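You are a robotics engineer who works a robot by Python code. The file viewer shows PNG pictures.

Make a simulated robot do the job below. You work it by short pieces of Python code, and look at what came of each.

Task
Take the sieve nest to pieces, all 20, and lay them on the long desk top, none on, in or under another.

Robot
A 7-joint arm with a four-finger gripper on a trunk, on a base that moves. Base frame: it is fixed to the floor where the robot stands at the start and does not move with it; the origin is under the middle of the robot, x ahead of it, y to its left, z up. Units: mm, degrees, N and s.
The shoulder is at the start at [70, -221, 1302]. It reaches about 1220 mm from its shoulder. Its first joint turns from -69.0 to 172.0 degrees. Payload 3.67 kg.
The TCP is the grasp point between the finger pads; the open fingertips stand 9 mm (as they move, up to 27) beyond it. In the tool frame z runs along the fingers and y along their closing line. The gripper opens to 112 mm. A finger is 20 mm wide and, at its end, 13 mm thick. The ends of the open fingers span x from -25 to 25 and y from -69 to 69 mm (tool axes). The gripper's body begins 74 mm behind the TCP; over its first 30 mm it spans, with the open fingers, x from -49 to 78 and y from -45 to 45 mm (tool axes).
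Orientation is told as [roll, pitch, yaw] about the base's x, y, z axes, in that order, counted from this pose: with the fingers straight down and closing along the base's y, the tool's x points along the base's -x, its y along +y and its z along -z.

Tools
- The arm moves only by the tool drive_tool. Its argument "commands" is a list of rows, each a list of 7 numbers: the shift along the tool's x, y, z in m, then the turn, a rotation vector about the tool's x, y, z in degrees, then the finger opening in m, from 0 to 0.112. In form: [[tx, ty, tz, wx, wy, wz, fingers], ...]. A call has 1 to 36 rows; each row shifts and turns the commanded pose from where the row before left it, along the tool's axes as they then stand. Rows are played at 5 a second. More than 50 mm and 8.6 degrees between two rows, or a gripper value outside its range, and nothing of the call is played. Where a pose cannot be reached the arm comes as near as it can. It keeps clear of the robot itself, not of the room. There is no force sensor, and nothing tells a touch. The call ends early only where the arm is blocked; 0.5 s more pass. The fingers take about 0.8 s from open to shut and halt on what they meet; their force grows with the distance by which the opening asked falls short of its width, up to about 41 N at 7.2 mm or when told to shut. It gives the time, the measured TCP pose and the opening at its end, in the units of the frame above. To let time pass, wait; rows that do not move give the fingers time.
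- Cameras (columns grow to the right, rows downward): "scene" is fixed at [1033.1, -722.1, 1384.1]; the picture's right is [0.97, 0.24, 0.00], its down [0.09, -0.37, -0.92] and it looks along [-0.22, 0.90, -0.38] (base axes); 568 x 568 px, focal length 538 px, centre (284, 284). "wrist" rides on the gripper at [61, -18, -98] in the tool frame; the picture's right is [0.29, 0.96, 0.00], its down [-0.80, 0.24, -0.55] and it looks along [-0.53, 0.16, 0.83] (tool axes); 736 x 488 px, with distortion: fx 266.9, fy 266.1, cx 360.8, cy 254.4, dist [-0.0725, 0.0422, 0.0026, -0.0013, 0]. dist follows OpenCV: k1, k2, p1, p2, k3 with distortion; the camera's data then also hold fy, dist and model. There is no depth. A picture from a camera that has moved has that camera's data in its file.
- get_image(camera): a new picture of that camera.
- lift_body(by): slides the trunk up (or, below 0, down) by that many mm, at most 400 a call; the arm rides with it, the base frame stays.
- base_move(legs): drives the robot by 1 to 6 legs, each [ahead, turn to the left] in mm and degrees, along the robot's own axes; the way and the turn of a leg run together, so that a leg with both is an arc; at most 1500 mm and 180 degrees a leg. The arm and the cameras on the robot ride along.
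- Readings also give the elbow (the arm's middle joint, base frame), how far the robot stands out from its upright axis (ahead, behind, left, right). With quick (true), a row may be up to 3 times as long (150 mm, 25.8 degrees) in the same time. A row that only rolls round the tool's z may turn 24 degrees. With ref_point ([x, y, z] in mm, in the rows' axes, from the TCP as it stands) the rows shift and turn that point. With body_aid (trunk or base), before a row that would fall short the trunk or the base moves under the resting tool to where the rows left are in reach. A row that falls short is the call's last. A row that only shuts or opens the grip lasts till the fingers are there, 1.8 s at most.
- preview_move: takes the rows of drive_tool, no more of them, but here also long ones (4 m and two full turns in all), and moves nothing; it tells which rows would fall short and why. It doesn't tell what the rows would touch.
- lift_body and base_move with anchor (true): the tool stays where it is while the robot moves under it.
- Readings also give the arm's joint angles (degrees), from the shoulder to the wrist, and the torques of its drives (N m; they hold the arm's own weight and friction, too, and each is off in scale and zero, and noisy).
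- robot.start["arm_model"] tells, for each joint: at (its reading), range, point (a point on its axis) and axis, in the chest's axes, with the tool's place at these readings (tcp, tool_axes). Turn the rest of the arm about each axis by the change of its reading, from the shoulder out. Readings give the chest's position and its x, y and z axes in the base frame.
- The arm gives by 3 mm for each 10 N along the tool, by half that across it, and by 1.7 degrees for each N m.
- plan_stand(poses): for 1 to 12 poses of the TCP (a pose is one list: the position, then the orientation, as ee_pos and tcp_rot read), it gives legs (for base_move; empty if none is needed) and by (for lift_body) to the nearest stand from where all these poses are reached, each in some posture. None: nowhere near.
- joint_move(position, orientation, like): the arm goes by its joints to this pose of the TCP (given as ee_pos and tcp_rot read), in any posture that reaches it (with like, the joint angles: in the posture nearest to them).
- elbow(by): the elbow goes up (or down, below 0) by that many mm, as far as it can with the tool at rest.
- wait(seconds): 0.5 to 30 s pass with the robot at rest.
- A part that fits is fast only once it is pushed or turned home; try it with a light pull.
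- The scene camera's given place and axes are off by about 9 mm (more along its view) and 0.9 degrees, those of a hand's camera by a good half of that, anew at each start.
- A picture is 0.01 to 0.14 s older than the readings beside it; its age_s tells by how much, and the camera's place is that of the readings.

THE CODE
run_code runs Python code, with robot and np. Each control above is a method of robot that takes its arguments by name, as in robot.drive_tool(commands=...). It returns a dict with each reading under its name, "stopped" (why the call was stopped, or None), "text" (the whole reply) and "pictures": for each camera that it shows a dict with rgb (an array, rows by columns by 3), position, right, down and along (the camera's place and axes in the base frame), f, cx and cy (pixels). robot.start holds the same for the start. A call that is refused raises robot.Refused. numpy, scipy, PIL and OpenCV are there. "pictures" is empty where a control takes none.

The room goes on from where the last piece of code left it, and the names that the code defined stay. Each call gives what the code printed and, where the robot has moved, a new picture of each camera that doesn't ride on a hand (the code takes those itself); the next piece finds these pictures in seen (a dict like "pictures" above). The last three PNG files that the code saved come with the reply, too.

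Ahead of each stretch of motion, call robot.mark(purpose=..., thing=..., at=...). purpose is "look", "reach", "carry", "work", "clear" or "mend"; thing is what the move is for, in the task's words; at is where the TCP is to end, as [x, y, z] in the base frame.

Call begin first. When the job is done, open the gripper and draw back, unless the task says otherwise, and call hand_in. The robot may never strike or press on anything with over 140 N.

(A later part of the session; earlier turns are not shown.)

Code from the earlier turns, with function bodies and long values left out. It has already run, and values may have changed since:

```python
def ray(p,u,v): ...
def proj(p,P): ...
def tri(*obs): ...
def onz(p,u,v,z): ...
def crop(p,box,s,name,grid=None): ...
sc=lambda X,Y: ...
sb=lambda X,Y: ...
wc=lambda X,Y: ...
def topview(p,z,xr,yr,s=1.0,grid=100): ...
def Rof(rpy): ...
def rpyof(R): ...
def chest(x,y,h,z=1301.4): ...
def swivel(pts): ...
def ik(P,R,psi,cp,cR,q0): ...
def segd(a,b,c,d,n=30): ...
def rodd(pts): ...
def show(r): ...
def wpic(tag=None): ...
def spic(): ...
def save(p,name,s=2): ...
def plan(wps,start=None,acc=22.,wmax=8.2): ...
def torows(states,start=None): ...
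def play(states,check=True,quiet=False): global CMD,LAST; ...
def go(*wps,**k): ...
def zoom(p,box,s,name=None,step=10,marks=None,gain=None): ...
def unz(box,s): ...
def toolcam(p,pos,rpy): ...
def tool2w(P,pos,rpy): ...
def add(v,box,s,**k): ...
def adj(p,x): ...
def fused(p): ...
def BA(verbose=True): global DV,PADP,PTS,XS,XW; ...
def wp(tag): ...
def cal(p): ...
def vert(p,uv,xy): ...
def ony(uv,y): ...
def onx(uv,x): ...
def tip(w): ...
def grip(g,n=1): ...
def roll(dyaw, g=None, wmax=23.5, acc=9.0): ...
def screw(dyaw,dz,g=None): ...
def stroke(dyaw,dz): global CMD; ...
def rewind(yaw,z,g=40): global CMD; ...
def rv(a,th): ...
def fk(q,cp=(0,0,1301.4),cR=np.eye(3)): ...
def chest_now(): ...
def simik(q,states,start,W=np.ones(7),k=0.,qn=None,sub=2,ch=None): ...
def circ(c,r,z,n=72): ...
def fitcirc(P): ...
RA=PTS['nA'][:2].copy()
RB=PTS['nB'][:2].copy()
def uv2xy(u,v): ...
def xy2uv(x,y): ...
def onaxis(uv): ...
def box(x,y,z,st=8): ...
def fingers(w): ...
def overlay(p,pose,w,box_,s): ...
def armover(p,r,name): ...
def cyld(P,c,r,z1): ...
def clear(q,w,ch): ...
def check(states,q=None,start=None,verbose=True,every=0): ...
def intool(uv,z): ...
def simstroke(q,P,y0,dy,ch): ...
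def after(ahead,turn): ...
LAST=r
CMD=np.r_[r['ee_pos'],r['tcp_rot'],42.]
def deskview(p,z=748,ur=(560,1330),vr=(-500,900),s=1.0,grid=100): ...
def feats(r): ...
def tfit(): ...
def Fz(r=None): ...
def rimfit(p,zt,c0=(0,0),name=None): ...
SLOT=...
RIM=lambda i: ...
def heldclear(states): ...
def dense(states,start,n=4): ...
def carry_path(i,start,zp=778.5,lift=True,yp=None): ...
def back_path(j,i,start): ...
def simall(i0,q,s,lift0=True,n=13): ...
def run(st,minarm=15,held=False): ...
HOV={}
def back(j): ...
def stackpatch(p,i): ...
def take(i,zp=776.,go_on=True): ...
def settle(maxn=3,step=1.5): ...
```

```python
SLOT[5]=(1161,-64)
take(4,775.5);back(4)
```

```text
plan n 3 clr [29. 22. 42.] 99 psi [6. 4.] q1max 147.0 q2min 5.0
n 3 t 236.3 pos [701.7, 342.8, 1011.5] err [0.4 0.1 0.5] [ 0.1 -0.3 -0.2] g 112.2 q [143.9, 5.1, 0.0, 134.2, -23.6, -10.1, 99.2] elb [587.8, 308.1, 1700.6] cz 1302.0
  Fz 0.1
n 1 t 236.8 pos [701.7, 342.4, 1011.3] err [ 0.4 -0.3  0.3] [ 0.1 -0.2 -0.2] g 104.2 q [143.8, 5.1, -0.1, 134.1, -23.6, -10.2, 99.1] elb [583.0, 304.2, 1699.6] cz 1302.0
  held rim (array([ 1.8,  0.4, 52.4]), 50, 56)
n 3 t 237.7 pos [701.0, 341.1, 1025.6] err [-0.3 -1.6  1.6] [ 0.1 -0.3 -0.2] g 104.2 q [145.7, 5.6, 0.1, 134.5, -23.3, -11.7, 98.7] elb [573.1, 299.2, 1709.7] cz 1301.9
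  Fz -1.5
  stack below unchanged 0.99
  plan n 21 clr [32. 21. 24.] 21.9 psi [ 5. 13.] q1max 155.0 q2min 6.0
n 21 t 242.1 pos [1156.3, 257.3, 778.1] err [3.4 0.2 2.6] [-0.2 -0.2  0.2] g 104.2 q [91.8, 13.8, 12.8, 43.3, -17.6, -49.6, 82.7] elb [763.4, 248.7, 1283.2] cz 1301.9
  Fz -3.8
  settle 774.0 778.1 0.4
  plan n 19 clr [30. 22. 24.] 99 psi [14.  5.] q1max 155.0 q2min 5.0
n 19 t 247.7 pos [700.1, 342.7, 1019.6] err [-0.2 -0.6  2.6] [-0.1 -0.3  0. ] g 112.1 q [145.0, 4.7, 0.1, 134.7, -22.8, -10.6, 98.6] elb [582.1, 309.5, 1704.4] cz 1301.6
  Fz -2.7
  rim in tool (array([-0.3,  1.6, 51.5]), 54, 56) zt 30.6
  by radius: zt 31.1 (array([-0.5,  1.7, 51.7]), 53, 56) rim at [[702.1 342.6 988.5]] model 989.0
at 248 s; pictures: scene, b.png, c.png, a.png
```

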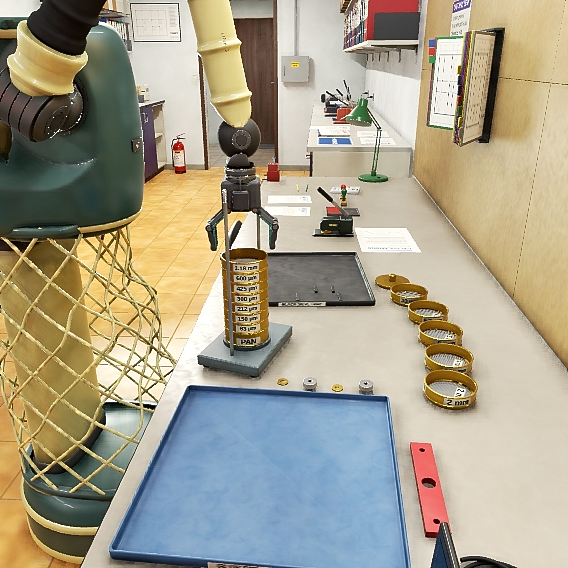

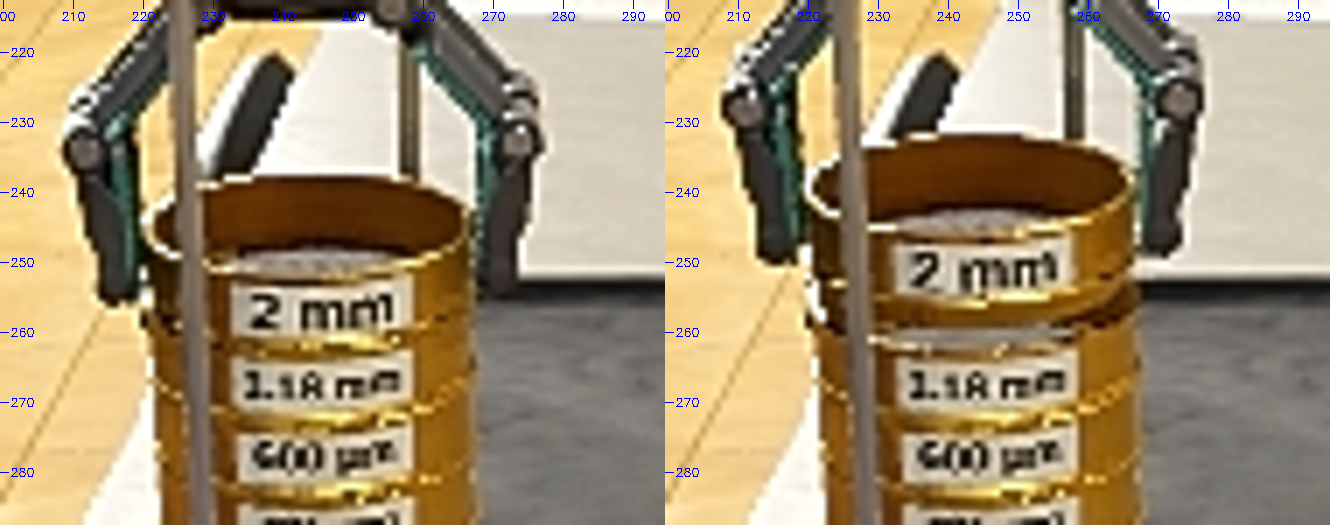

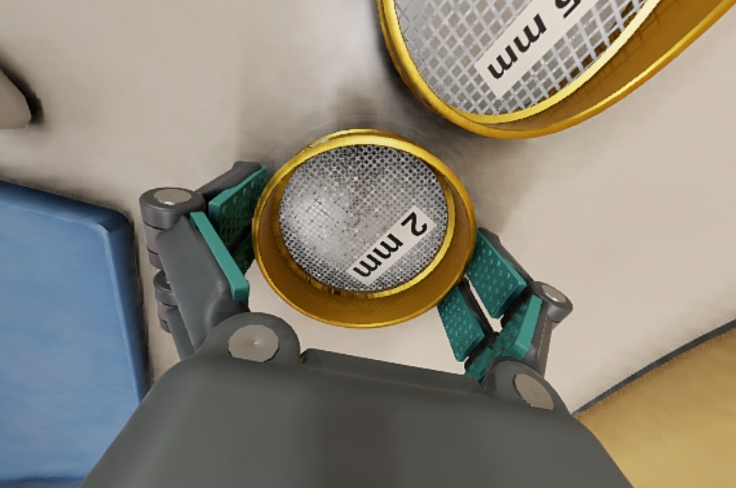

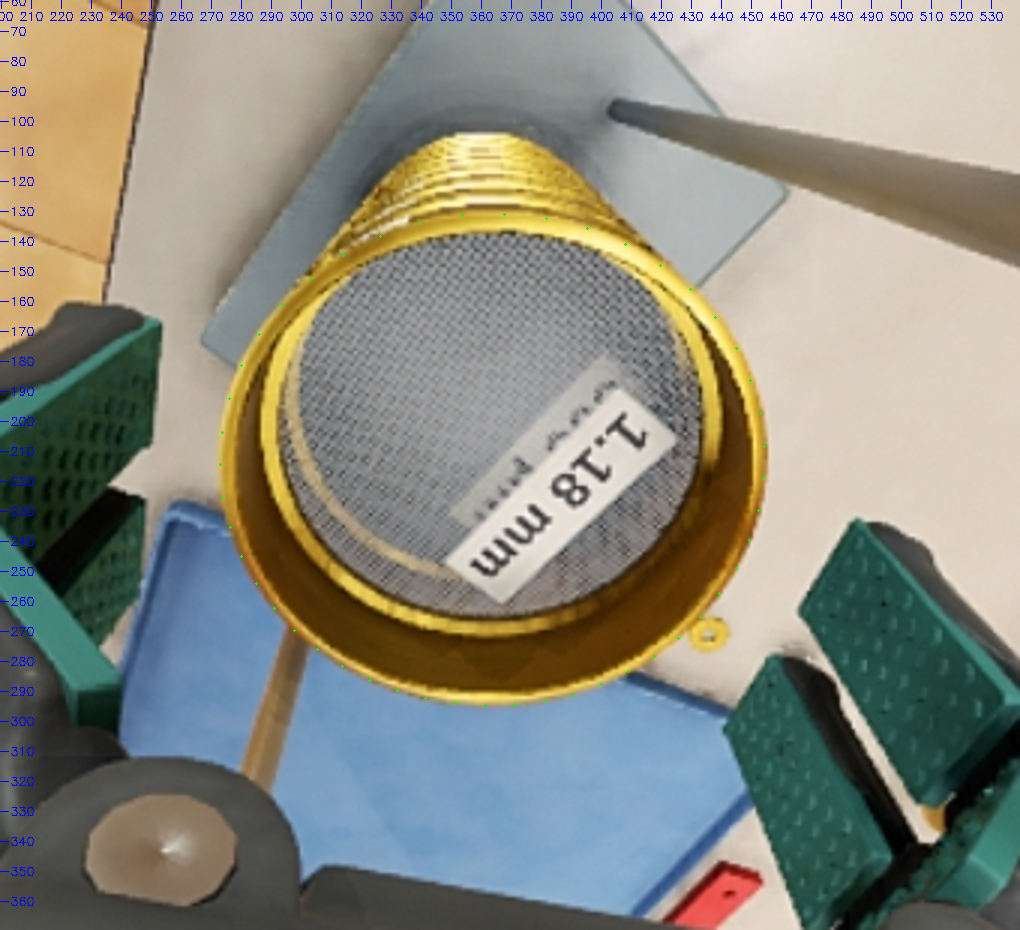

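```python
HOV[5]['fit'][0][0][1]*=0.6
take(5,775.);back(5)
```

```text
plan n 3 clr [29. 22. 42.] 99 psi [4. 3.] q1max 144.0 q2min 4.0
n 3 t 248.7 pos [703.1, 343.9, 988.7] err [1.7 0.6 2.3] [-0.1 -0.3  0. ] g 112.1 q [140.8, 3.6, -0.3, 133.7, -22.3, -7.2, 98.4] elb [608.0, 322.1, 1680.7] cz 1301.6
  Fz -5.0
n 1 t 249.3 pos [703.0, 343.7, 989.1] err [1.6 0.4 2.7] [-0.1 -0.3  0. ] g 103.2 q [140.9, 3.7, -0.3, 133.7, -22.3, -7.4, 98.4] elb [606.9, 320.3, 1682.6] cz 1301.6
  held rim (array([ 0.2, -0. , 51.8]), 50, 56)
n 3 t 250.4 pos [701.8, 342.9, 1001.0] err [ 0.4 -0.4  1.6] [-0.1 -0.3  0. ] g 103.2 q [142.4, 4.8, 0.1, 133.9, -26.9, -9.0, 102.6] elb [597.0, 309.9, 1690.9] cz 1302.2
  Fz -3.1
  stack below unchanged 0.99
  plan n 22 clr [29. 22. 24.] 22.1 psi [ 5. 16.] q1max 155.0 q2min 5.0
n 22 t 254.9 pos [1157.0, 137.1, 780.2] err [ 2.5 -1.5  5.2] [ 0.1 -0.4  0.1] g 103.2 q [89.1, 20.4, 13.5, 36.4, -16.5, -53.6, 73.9] elb [749.8, 189.6, 1256.6] cz 1300.6
  Fz -0.2
  plan n 21 clr [29. 22. 23.] 99 psi [14.  3.] q1max 156.0 q2min 4.0
n 21 t 260.2 pos [701.5, 344.5, 994.9] err [1.2 1.2 1.9] [-0.1 -0.   0.2] g 111.8 q [141.7, 4.4, 0.0, 133.8, -25.4, -8.5, 101.0] elb [601.2, 314.6, 1686.4] cz 1302.0
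  Fz -4.5
  rim in tool (array([ 0.4,  0.6, 51.2]), 53, 56) zt 29.9
  by radius: zt 31.2 (array([-0.3,  0.9, 51.7]), 53, 56) rim at [[702.5 344.4 963.7]] model 965.0
at 260 s; pictures: scene, b.png, c.png, a.png
```

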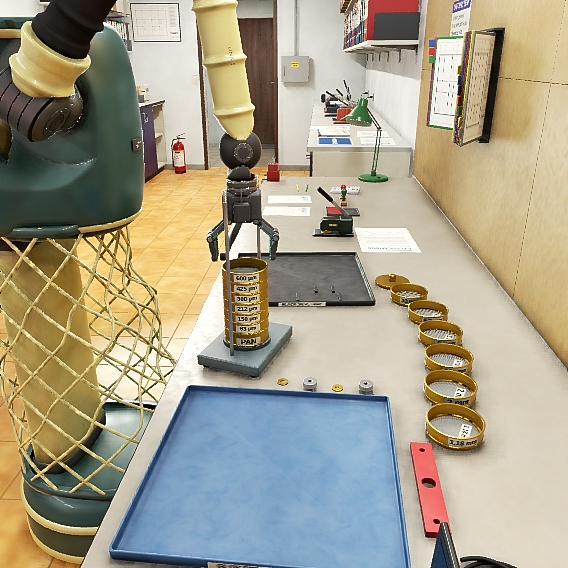

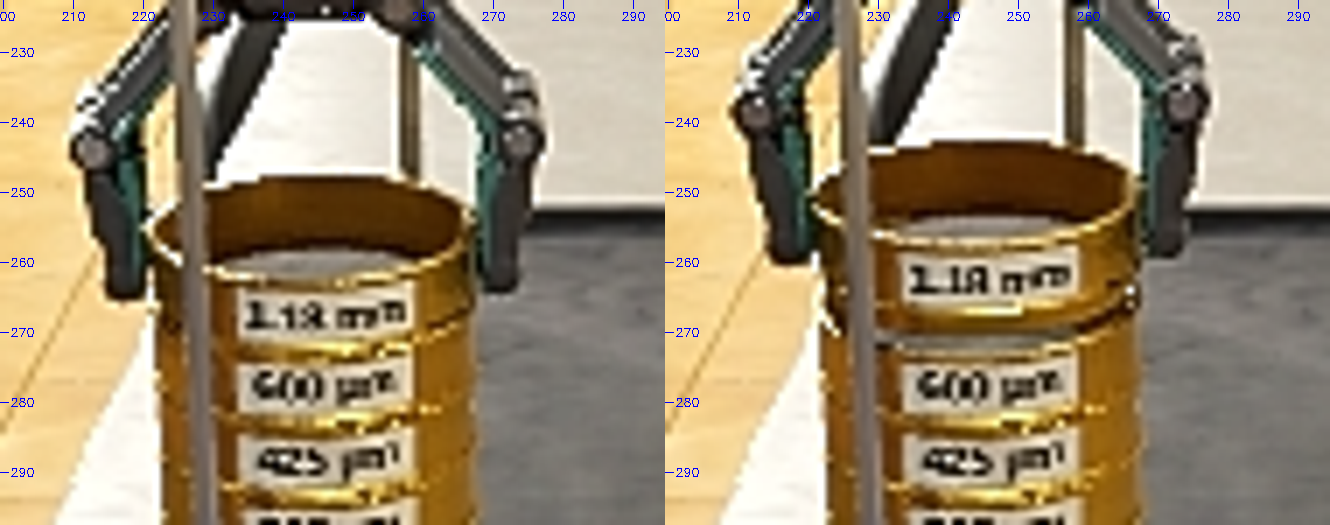

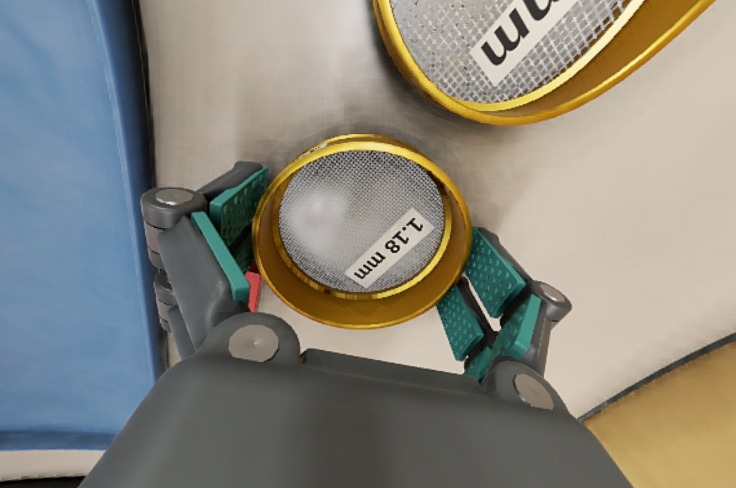

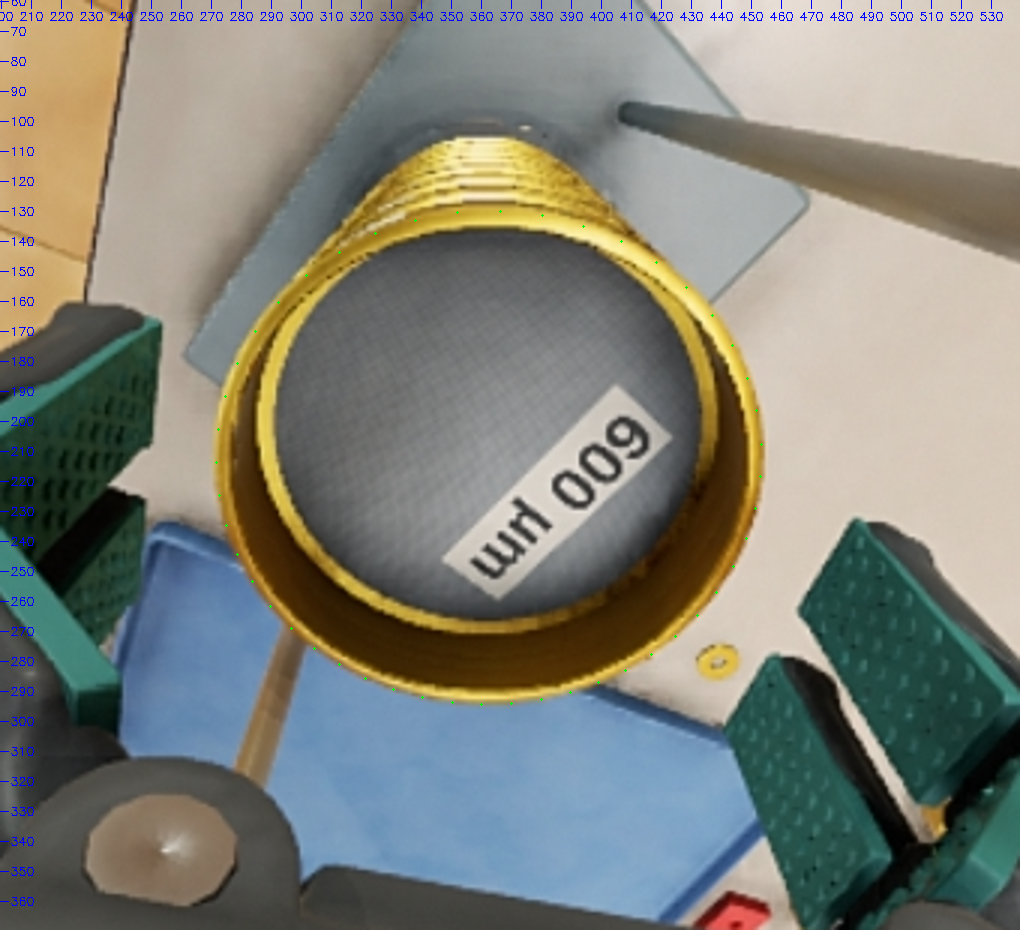

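```python
SLOT[9:13]=[(935,404),(937,286),(935,168),(797,396)]
take(6,775.);back(6)
```

```text
plan n 3 clr [29. 22. 42.] 99 psi [3. 2.] q1max 141.0 q2min 3.0
n 3 t 261.2 pos [701.1, 342.7, 965.9] err [-0.1 -0.6  3.5] [-0.2 -0.1  0.2] g 111.8 q [137.7, 3.3, -0.7, 133.0, -24.9, -5.0, 100.7] elb [623.7, 326.8, 1663.5] cz 1302.8
  Fz -2.8
n 1 t 261.7 pos [701.1, 343.0, 966.0] err [-0.1 -0.3  3.6] [-0.1 -0.   0.2] g 103.5 q [137.7, 3.3, -0.6, 133.0, -24.9, -5.1, 100.7] elb [623.7, 326.8, 1663.5] cz 1302.8
  held rim (array([ 2.1,  0.2, 51.5]), 51, 56)
n 3 t 262.7 pos [702.0, 343.0, 976.3] err [ 0.8 -0.3  0.9] [-0.1 -0.1  0.2] g 103.5 q [139.2, 3.7, -0.4, 133.2, -24.6, -6.4, 100.3] elb [617.1, 322.6, 1671.4] cz 1302.7
  Fz -2.7
  stack below unchanged 0.99
  plan n 22 clr [29. 22. 25.] 22.0 psi [3. 8.] q1max 154.0 q2min -10.0
n 22 t 267.3 pos [986.8, 583.4, 780.2] err [ 3.2 -0.3  5.2] [-0.1 -0.1  0.1] g 103.5 q [104.8, -9.5, 10.2, 75.2, -14.9, -30.4, 109.3] elb [742.8, 457.2, 1397.1] cz 1301.2
  Fz 2.3
  plan n 20 clr [29. 22. 23.] 99 psi [8. 2.] q1max 155.0 q2min -10.0
n 20 t 272.5 pos [701.3, 343.0, 972.3] err [ 1.  -0.3  3.3] [ 0.  -0.4  0. ] g 111.9 q [138.7, 3.5, -0.7, 133.3, -24.1, -5.3, 99.9] elb [620.1, 320.7, 1666.8] cz 1301.5
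  Fz -3.5
  rim in tool (array([ 0.7,  0.7, 51.7]), 51, 56) zt 31.3
  by radius: zt 31.3 (array([ 0.7,  0.7, 51.7]), 51, 56) rim at [[702.  343.9 941. ]] model 941.0
at 272 s; pictures: scene, b.png, c.png, a.png
```

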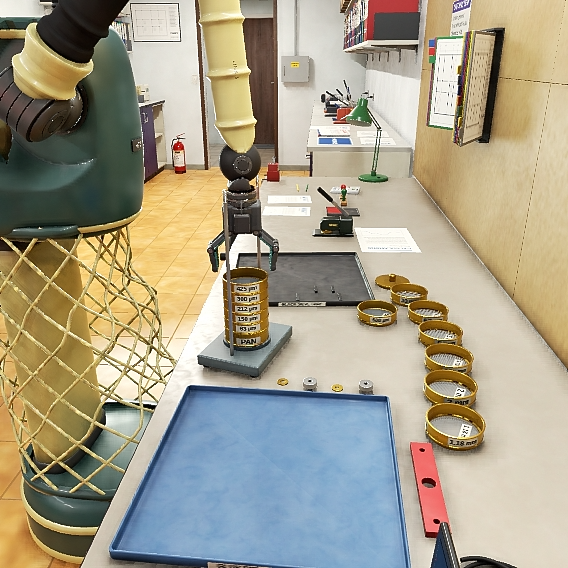

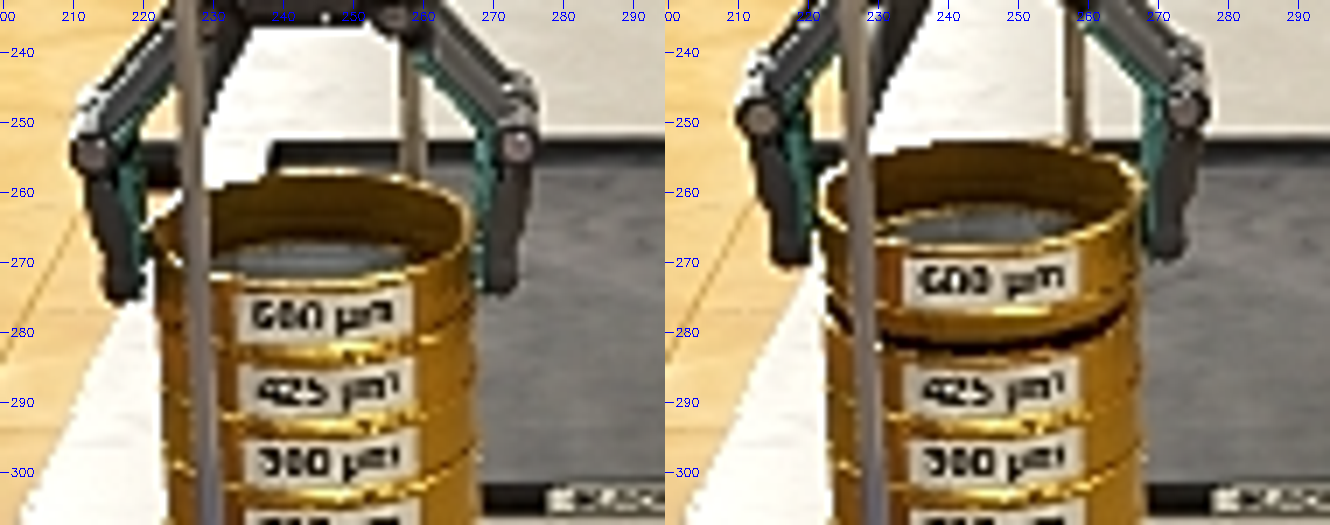

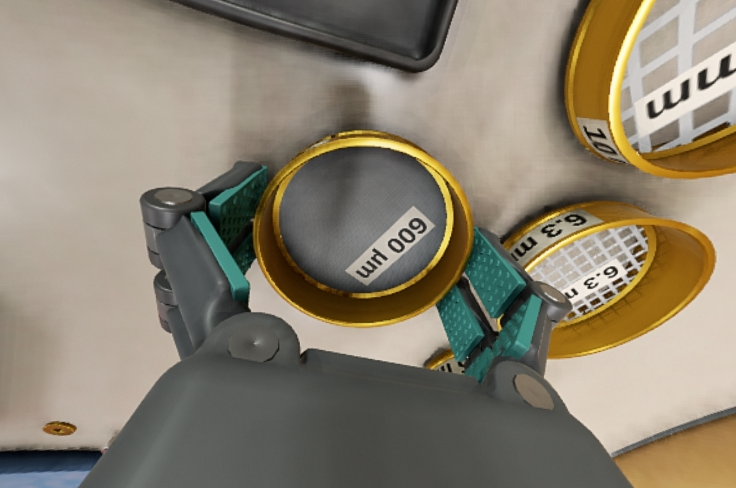

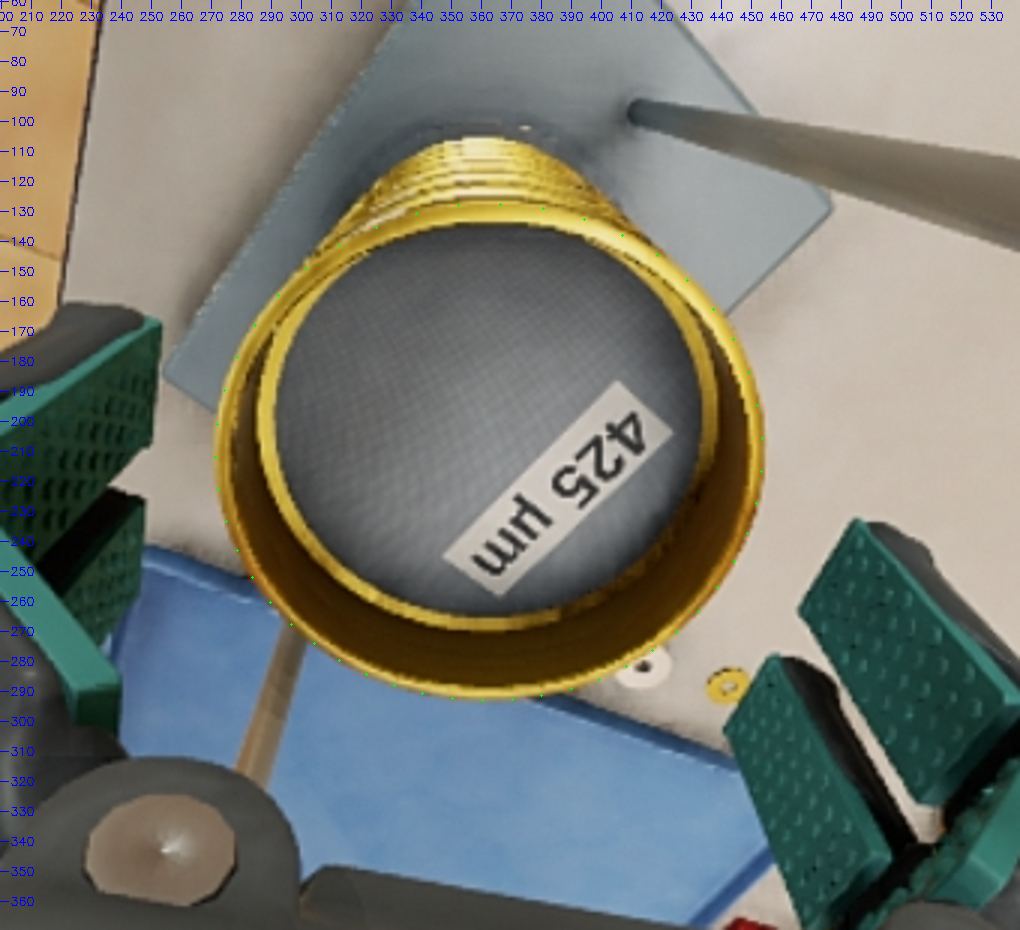

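```python
CMD[:3]+=[1.3,0,2.0];NC=np.array([701.7,343.4]);RA=RA+[.7,0];RB=RB+[.7,0]
take(7,777.3);back(7)
```

```text
plan n 3 clr [28. 22. 42.] 99 psi [2. 1.] q1max 138.0 q2min 3.0
n 3 t 273.4 pos [701.5, 344.0, 939.3] err [-0.7  0.1 -1.1] [-0.  -0.3  0. ] g 111.9 q [134.5, 2.3, -1.1, 132.1, -23.4, -2.4, 99.7] elb [644.1, 334.0, 1640.9] cz 1301.6
  Fz -1.2
n 1 t 274.0 pos [702.1, 343.1, 941.3] err [-0.1 -0.8  0.9] [-0.  -0.3  0. ] g 103.3 q [134.6, 2.4, -1.1, 132.1, -23.4, -2.5, 99.6] elb [641.3, 332.7, 1642.4] cz 1301.6
  held rim (array([ 1.4,  0. , 51.5]), 50, 56)
n 3 t 275.0 pos [701.6, 345.3, 953.7] err [-0.6  1.4  0.4] [-0.1 -0.1  0. ] g 103.3 q [136.2, 2.7, -0.8, 132.6, -23.1, -3.8, 99.4] elb [632.4, 329.6, 1650.1] cz 1301.6
  Fz -3.3
  stack below unchanged 0.99
  plan n 21 clr [28. 23. 25.] 21.5 psi [2. 8.] q1max 155.0 q2min -1.0
n 21 t 279.3 pos [1006.1, 467.2, 779.9] err [ 0.  -0.6  2.6] [-0.2 -0.1  0. ] g 103.3 q [105.2, -0.5, 8.7, 77.2, -17.6, -29.1, 102.9] elb [755.4, 377.2, 1405.1] cz 1302.0
  Fz -0.0
  plan n 19 clr [29. 22. 23.] 99 psi [10.  1.] q1max 155.0 q2min 0.0
n 19 t 284.2 pos [701.3, 343.1, 944.3] err [-0.4 -0.3 -0.7] [ 0.2 -0.3  0.1] g 111.9 q [135.1, 2.5, -1.1, 132.4, -22.6, -2.6, 98.8] elb [636.4, 335.0, 1644.9] cz 1302.5
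  Fz -3.3
  rim in tool (array([ 0.1,  0.5, 51.1]), 54, 56) zt 27.3
  by radius: zt 28.8 (array([-0.7,  0.7, 51.7]), 53, 56) rim at [[702.3 342.7 915.5]] model 917.0
at 284 s; pictures: scene, b.png, c.png, a.png
```

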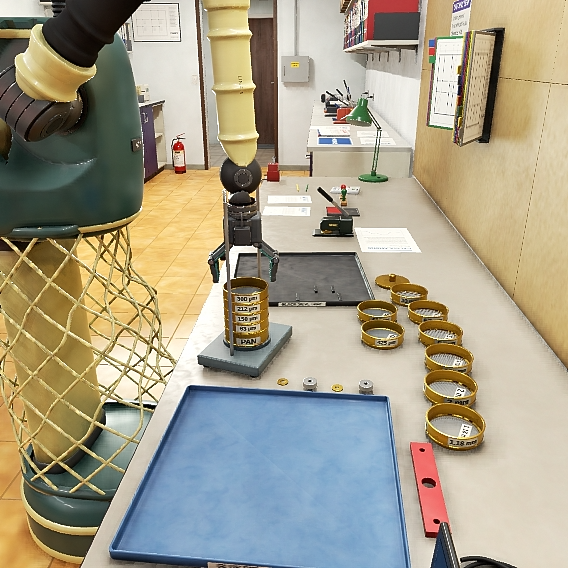

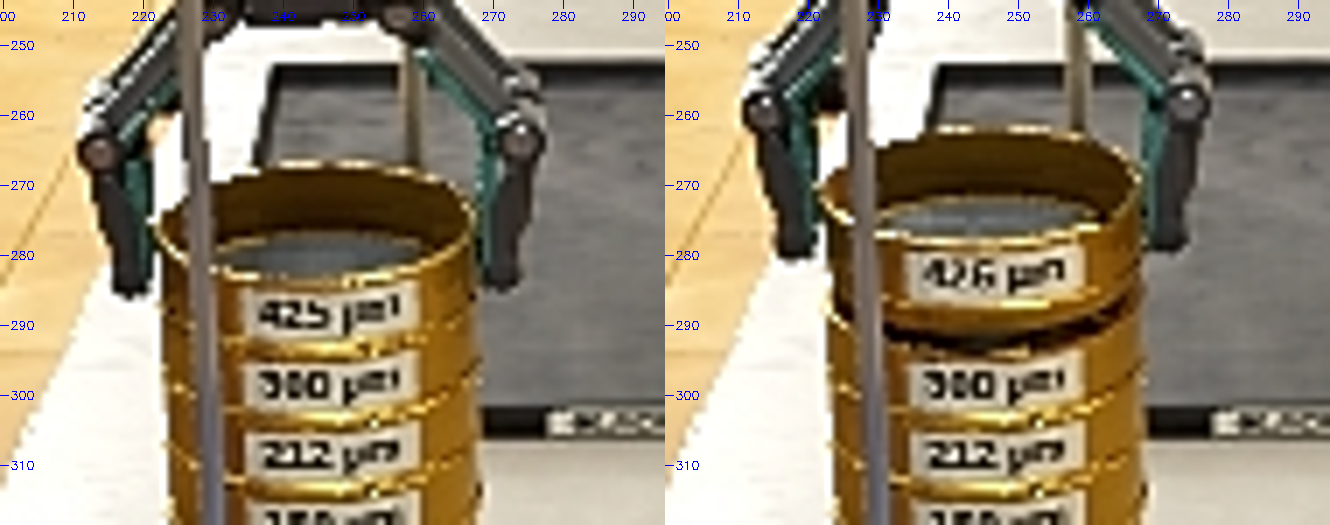

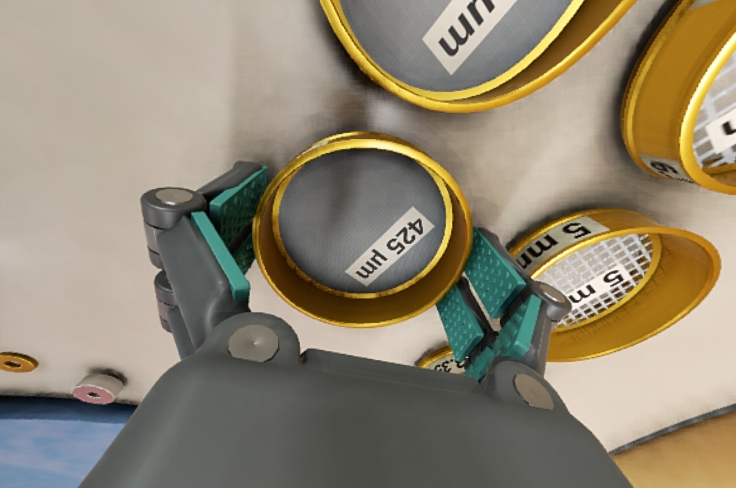

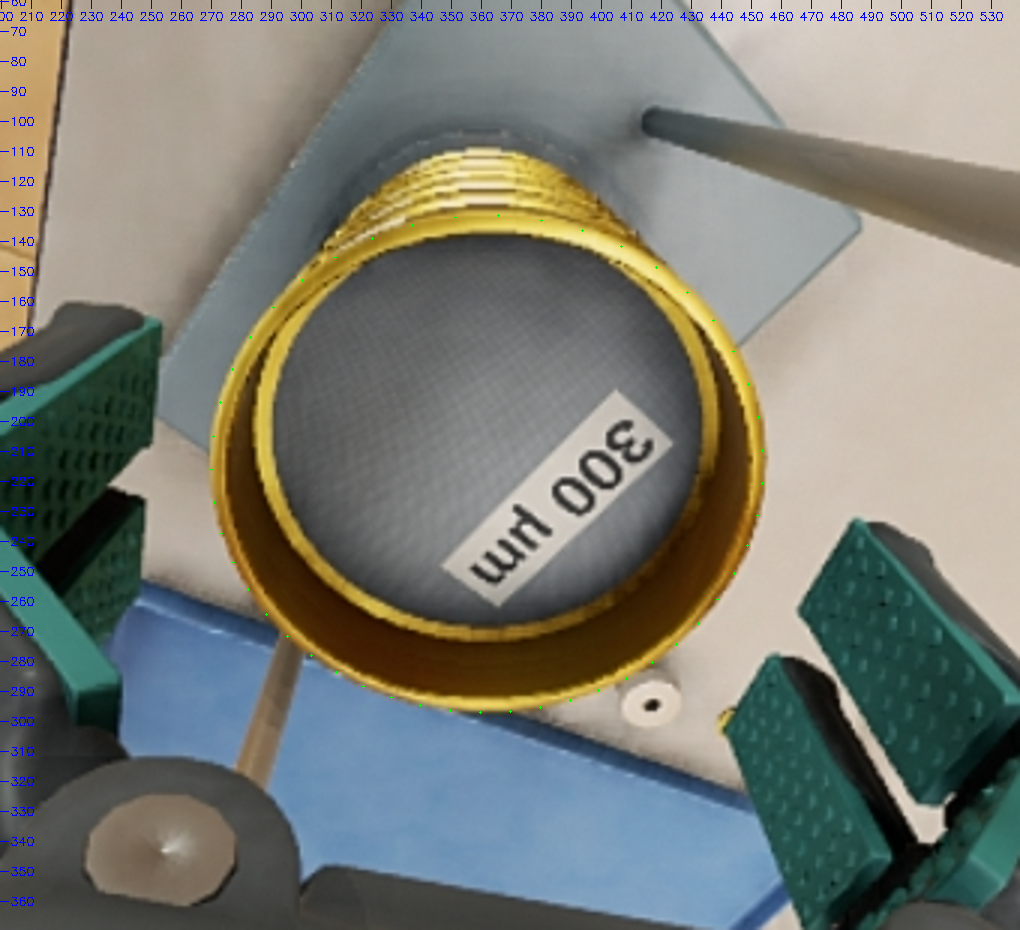

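```python
take(8,777.3);back(8)
```

```text
plan n 3 clr [27. 22. 42.] 99 psi [1. 0.] q1max 134.0 q2min 2.0
n 3 t 285.2 pos [702.3, 343.2, 915.8] err [-0.2  0.   0.2] [ 0.2 -0.3  0.1] g 111.9 q [131.1, 1.7, -1.5, 131.0, -22.0, 0.1, 98.4] elb [665.1, 340.7, 1619.7] cz 1302.5
  Fz -0.8
n 1 t 285.7 pos [702.1, 342.8, 915.6] err [-0.4 -0.4  0. ] [ 0.2 -0.2  0.1] g 103.6 q [131.1, 1.8, -1.5, 130.9, -22.0, -0.1, 98.4] elb [665.1, 340.7, 1619.7] cz 1302.5
  held rim (array([ 0.5,  0.6, 52.7]), 49, 56)
n 3 t 286.9 pos [701.5, 343.1, 928.9] err [-1.  -0.1  0.3] [ 0.2 -0.3  0.1] g 103.6 q [132.9, 2.2, -1.3, 131.6, -21.8, -1.1, 98.0] elb [654.9, 336.9, 1630.6] cz 1302.4
  Fz -2.6
  stack below unchanged 0.99
  plan n 21 clr [27. 22. 24.] 22.1 psi [1. 9.] q1max 154.0 q2min 2.0
n 21 t 291.6 pos [1023.1, 349.7, 779.3] err [-1.5 -1.6  2. ] [-0.1 -0.1  0.3] g 103.6 q [104.9, 9.4, 8.5, 76.4, -21.8, -30.2, 96.6] elb [759.0, 286.4, 1400.5] cz 1300.8
  Fz -6.3
  settle 775.8 777.8 -3.2
  settle 774.3 777.8 -0.8
  plan n 20 clr [27. 22. 24.] 99 psi [12.  0.] q1max 155.0 q2min 2.0
n 20 t 297.5 pos [702.3, 343.1, 919.2] err [ 0.6 -0.3 -1.8] [ 0.1  0.1 -0.2] g 112.0 q [131.7, 2.1, -1.4, 131.0, -23.1, -0.8, 99.5] elb [660.4, 339.4, 1623.5] cz 1303.3
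  Fz -5.4
  rim in tool (array([ 1.6, -1. , 50.9]), 49, 56) zt 26.2
  by radius: zt 28.3 (array([ 0.8, -0.7, 51.8]), 49, 56) rim at [[701.3 343.7 891. ]] model 893.0
at 298 s; pictures: scene, b.png, c.png, a.png
```

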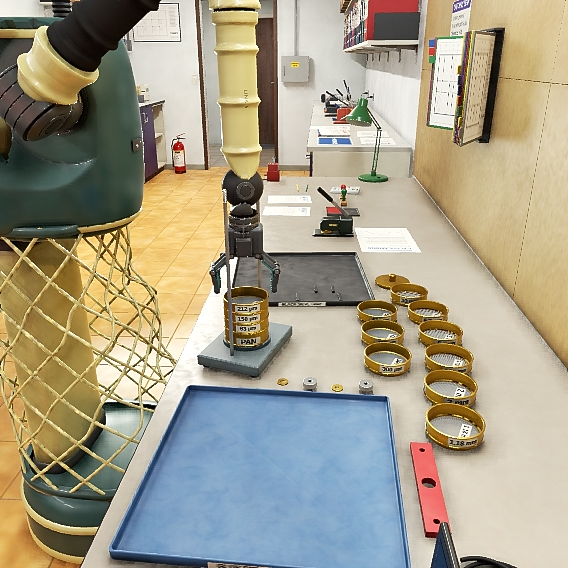

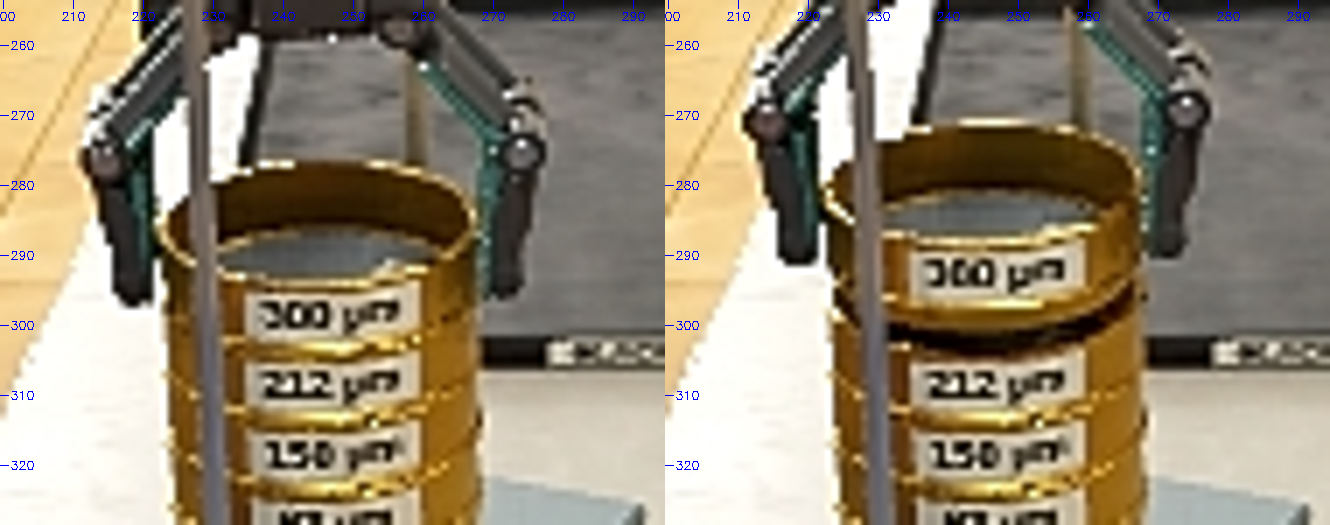

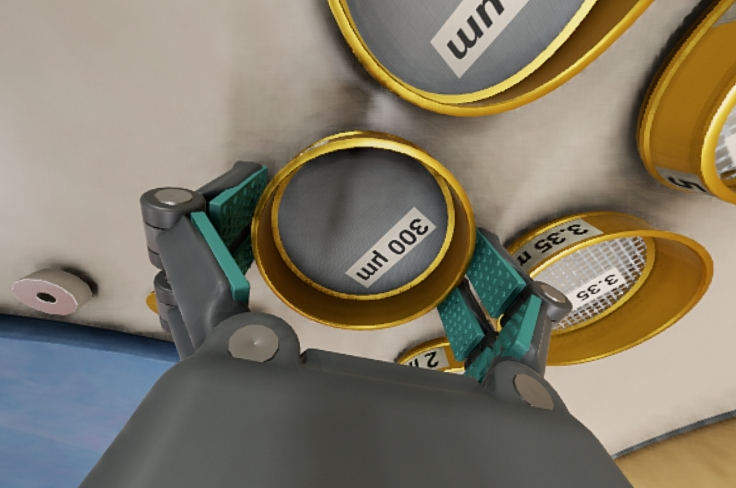

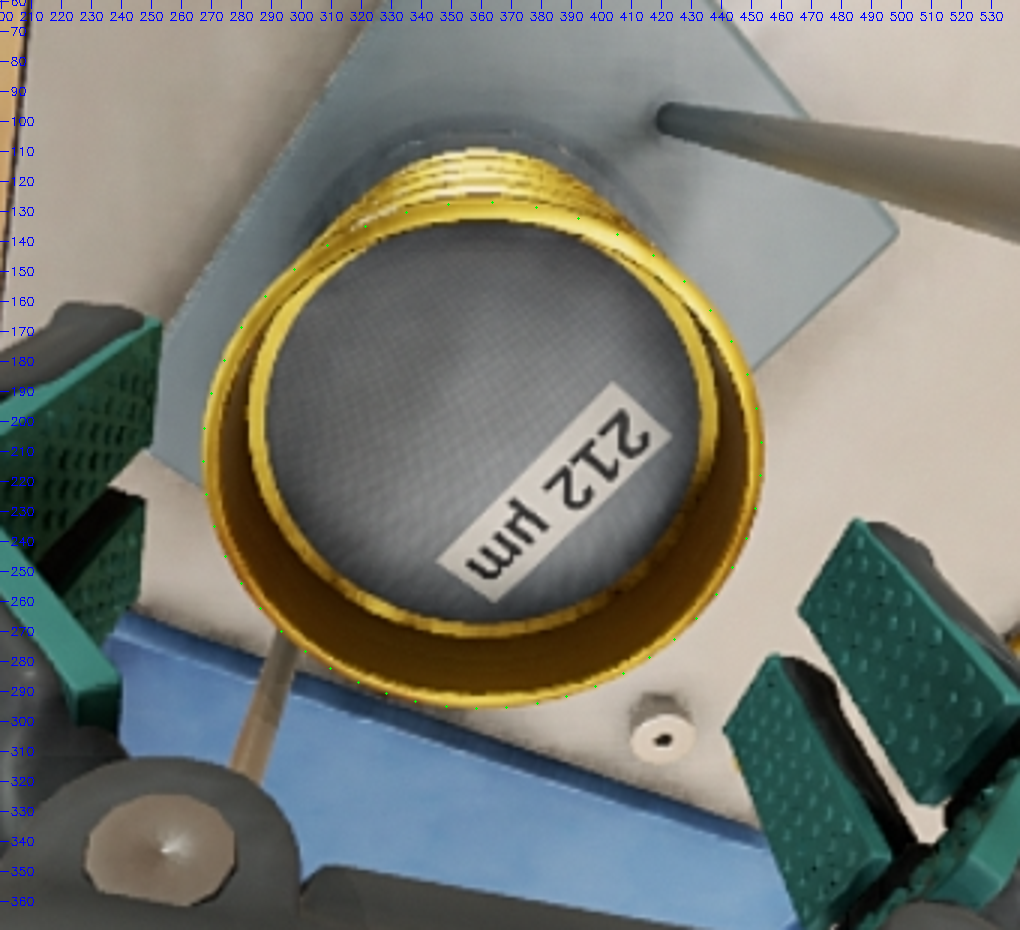

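```python
take(9,776.5);back(9)
```

```text
plan n 3 clr [27. 22. 42.] 99 psi [ 0. -1.] q1max 131.0 q2min 1.0
n 3 t 298.5 pos [702.0, 343.2, 892.0] err [ 1.1 -0.5  0.1] [ 0.1  0.1 -0.2] g 112.0 q [128.1, 1.1, -1.7, 129.8, -22.3, 1.8, 99.2] elb [679.6, 349.8, 1595.4] cz 1303.3
  Fz -4.3
n 1 t 299.0 pos [701.7, 343.1, 892.4] err [ 0.8 -0.6  0.5] [ 0.1  0.  -0.2] g 103.1 q [128.1, 1.2, -1.7, 129.9, -22.3, 1.8, 99.2] elb [679.6, 349.8, 1595.4] cz 1303.2
  held rim (array([ 0.6,  0.1, 52. ]), 52, 56)
n 3 t 300.0 pos [701.5, 343.1, 906.8] err [ 0.6 -0.6  1.9] [ 0.1  0.  -0.2] g 103.1 q [129.9, 1.6, -1.6, 130.5, -22.2, 0.7, 98.8] elb [671.4, 343.0, 1609.1] cz 1303.2
  Fz -2.7
  stack below unchanged 1.0
  plan n 22 clr [27. 22. 26.] 21.9 psi [-0.  3.] q1max 155.0 q2min -13.0
n 22 t 304.5 pos [851.6, 559.4, 780.6] err [ 1.  -0.8  4.1] [0.1 0.  0.3] g 103.1 q [111.9, -12.5, 8.9, 97.5, -14.4, -14.2, 113.3] elb [719.4, 479.0, 1458.8] cz 1303.1
  Fz 3.5
  plan n 20 clr [27. 22. 24.] 99 psi [ 4. -1.] q1max 155.0 q2min -13.0
n 20 t 309.6 pos [701.4, 343.2, 897.8] err [-0.3 -0.2  0.8] [ 0.1 -0.3 -0.4] g 111.9 q [128.8, 1.0, -1.8, 130.3, -22.4, 1.8, 99.4] elb [676.6, 347.3, 1603.0] cz 1303.6
  Fz -3.1
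  rim in tool (array([ 1.2,  0. , 51.3]), 52, 56) zt 28.8
  by radius: zt 29.8 (array([ 0.6,  0.2, 51.7]), 52, 56) rim at [[701.6 343.9 868. ]] model 869.0
at 310 s; pictures: scene, b.png, c.png, a.png
```

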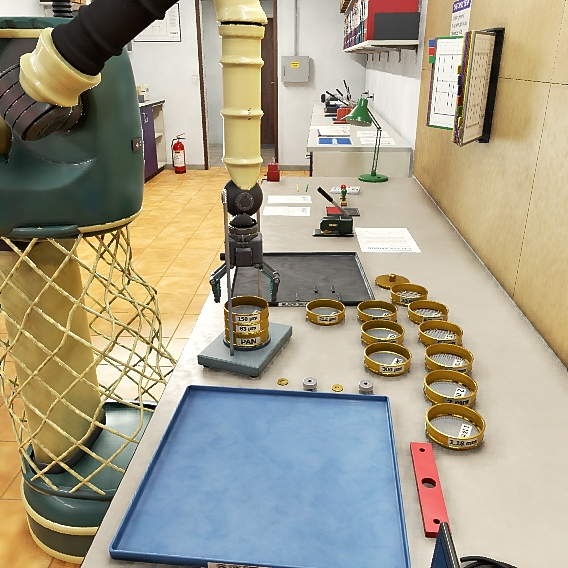

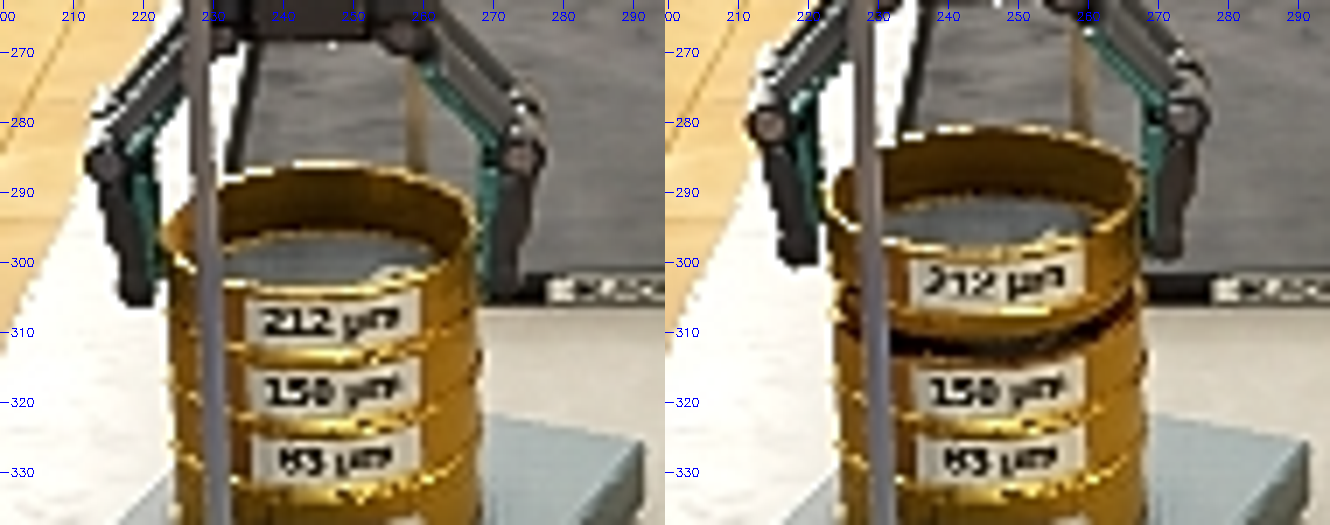

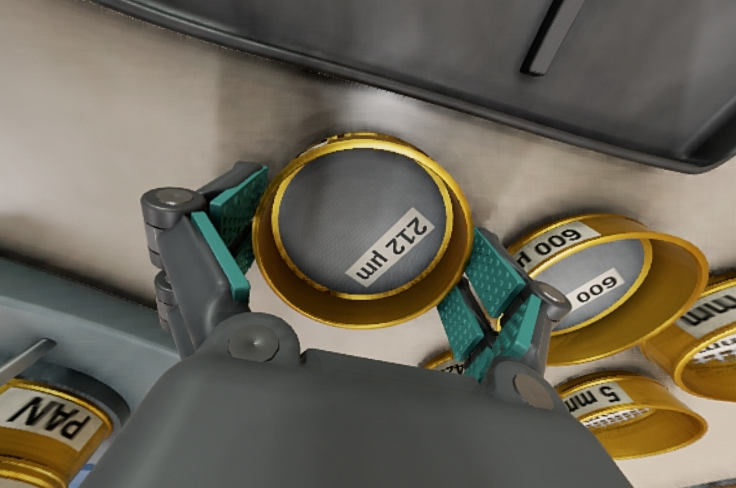

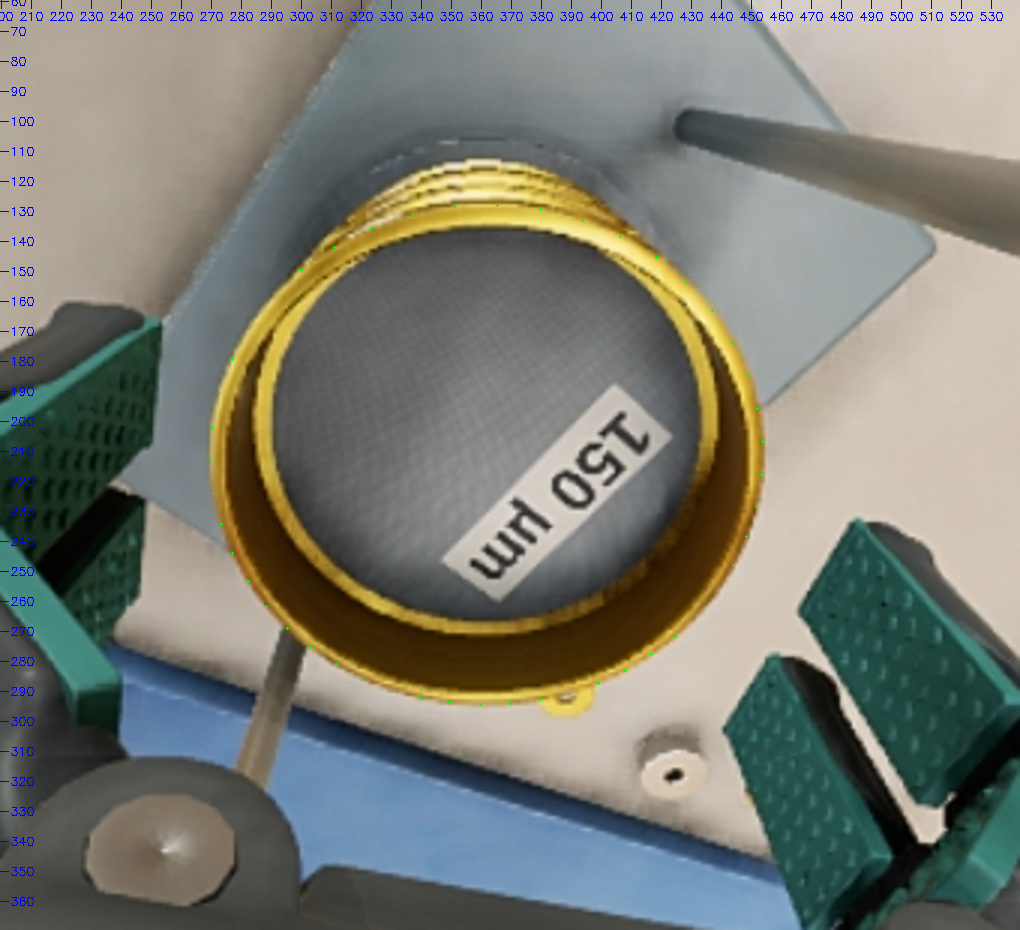

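```python
cn=xy2uv(*onz(cal(HOV[10]),512,141.5,776)[:2]);print('stand corner',cn.round(1));assert cn[0]<857
take(10,777.);back(10)
```

```text
stand corner [852.9 292.8]
  plan n 3 clr [26. 22. 42.] 99 psi [-1. -2.] q1max 128.0 q2min 0.0
n 3 t 310.5 pos [702.8, 343.5, 868.0] err [1.1 0.1 0.9] [ 0.1 -0.3 -0.4] g 111.9 q [124.9, 0.2, -2.1, 128.5, -21.5, 4.2, 99.1] elb [694.7, 358.2, 1569.1] cz 1303.6
  Fz -4.2
n 1 t 311.1 pos [703.4, 343.8, 868.2] err [1.7 0.4 1.1] [-0.  -0.2  0.3] g 103.2 q [125.0, 0.3, -2.1, 128.5, -21.8, 3.9, 98.8] elb [695.6, 356.8, 1570.0] cz 1303.6
  held rim (array([ 0.2, -0.2, 51.6]), 41, 56)
n 3 t 312.1 pos [700.8, 344.8, 880.6] err [-0.9  1.4  0.5] [-0.  -0.3  0.3] g 103.2 q [126.6, 0.6, -2.0, 129.3, -21.7, 3.1, 98.5] elb [685.8, 351.4, 1584.3] cz 1303.6
  Fz -3.8
  stack below unchanged 0.98
  plan n 21 clr [27. 22. 25.] 22.0 psi [-1.  4.] q1max 155.0 q2min -3.0
n 21 t 316.4 pos [872.7, 444.3, 783.3] err [-0.4 -0.1  6.3] [ 0.  -0.1  0.3] g 102.8 q [111.9, -2.1, 5.6, 99.2, -19.0, -13.5, 107.1] elb [737.6, 385.5, 1466.9] cz 1305.0
  Fz 6.7
  plan n 19 clr [26. 22. 23.] 99 psi [ 5. -2.] q1max 155.0 q2min -2.0
n 19 t 322.0 pos [701.3, 343.8, 873.4] err [-0.4  0.4  0.4] [ 0.  -0.1  0.2] g 112.1 q [125.7, 0.5, -2.0, 129.0, -22.0, 3.5, 98.9] elb [690.3, 352.6, 1577.0] cz 1302.1
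  Fz -2.7
  rim in tool (array([ 0.2,  0.6, 51.5]), 55, 56) zt 28.4
  by radius: zt 28.9 (array([-0. ,  0.7, 51.7]), 54, 56) rim at [[702.  344.  844.5]] model 845.0
at 322 s; pictures: scene, b.png, c.png, a.png
```

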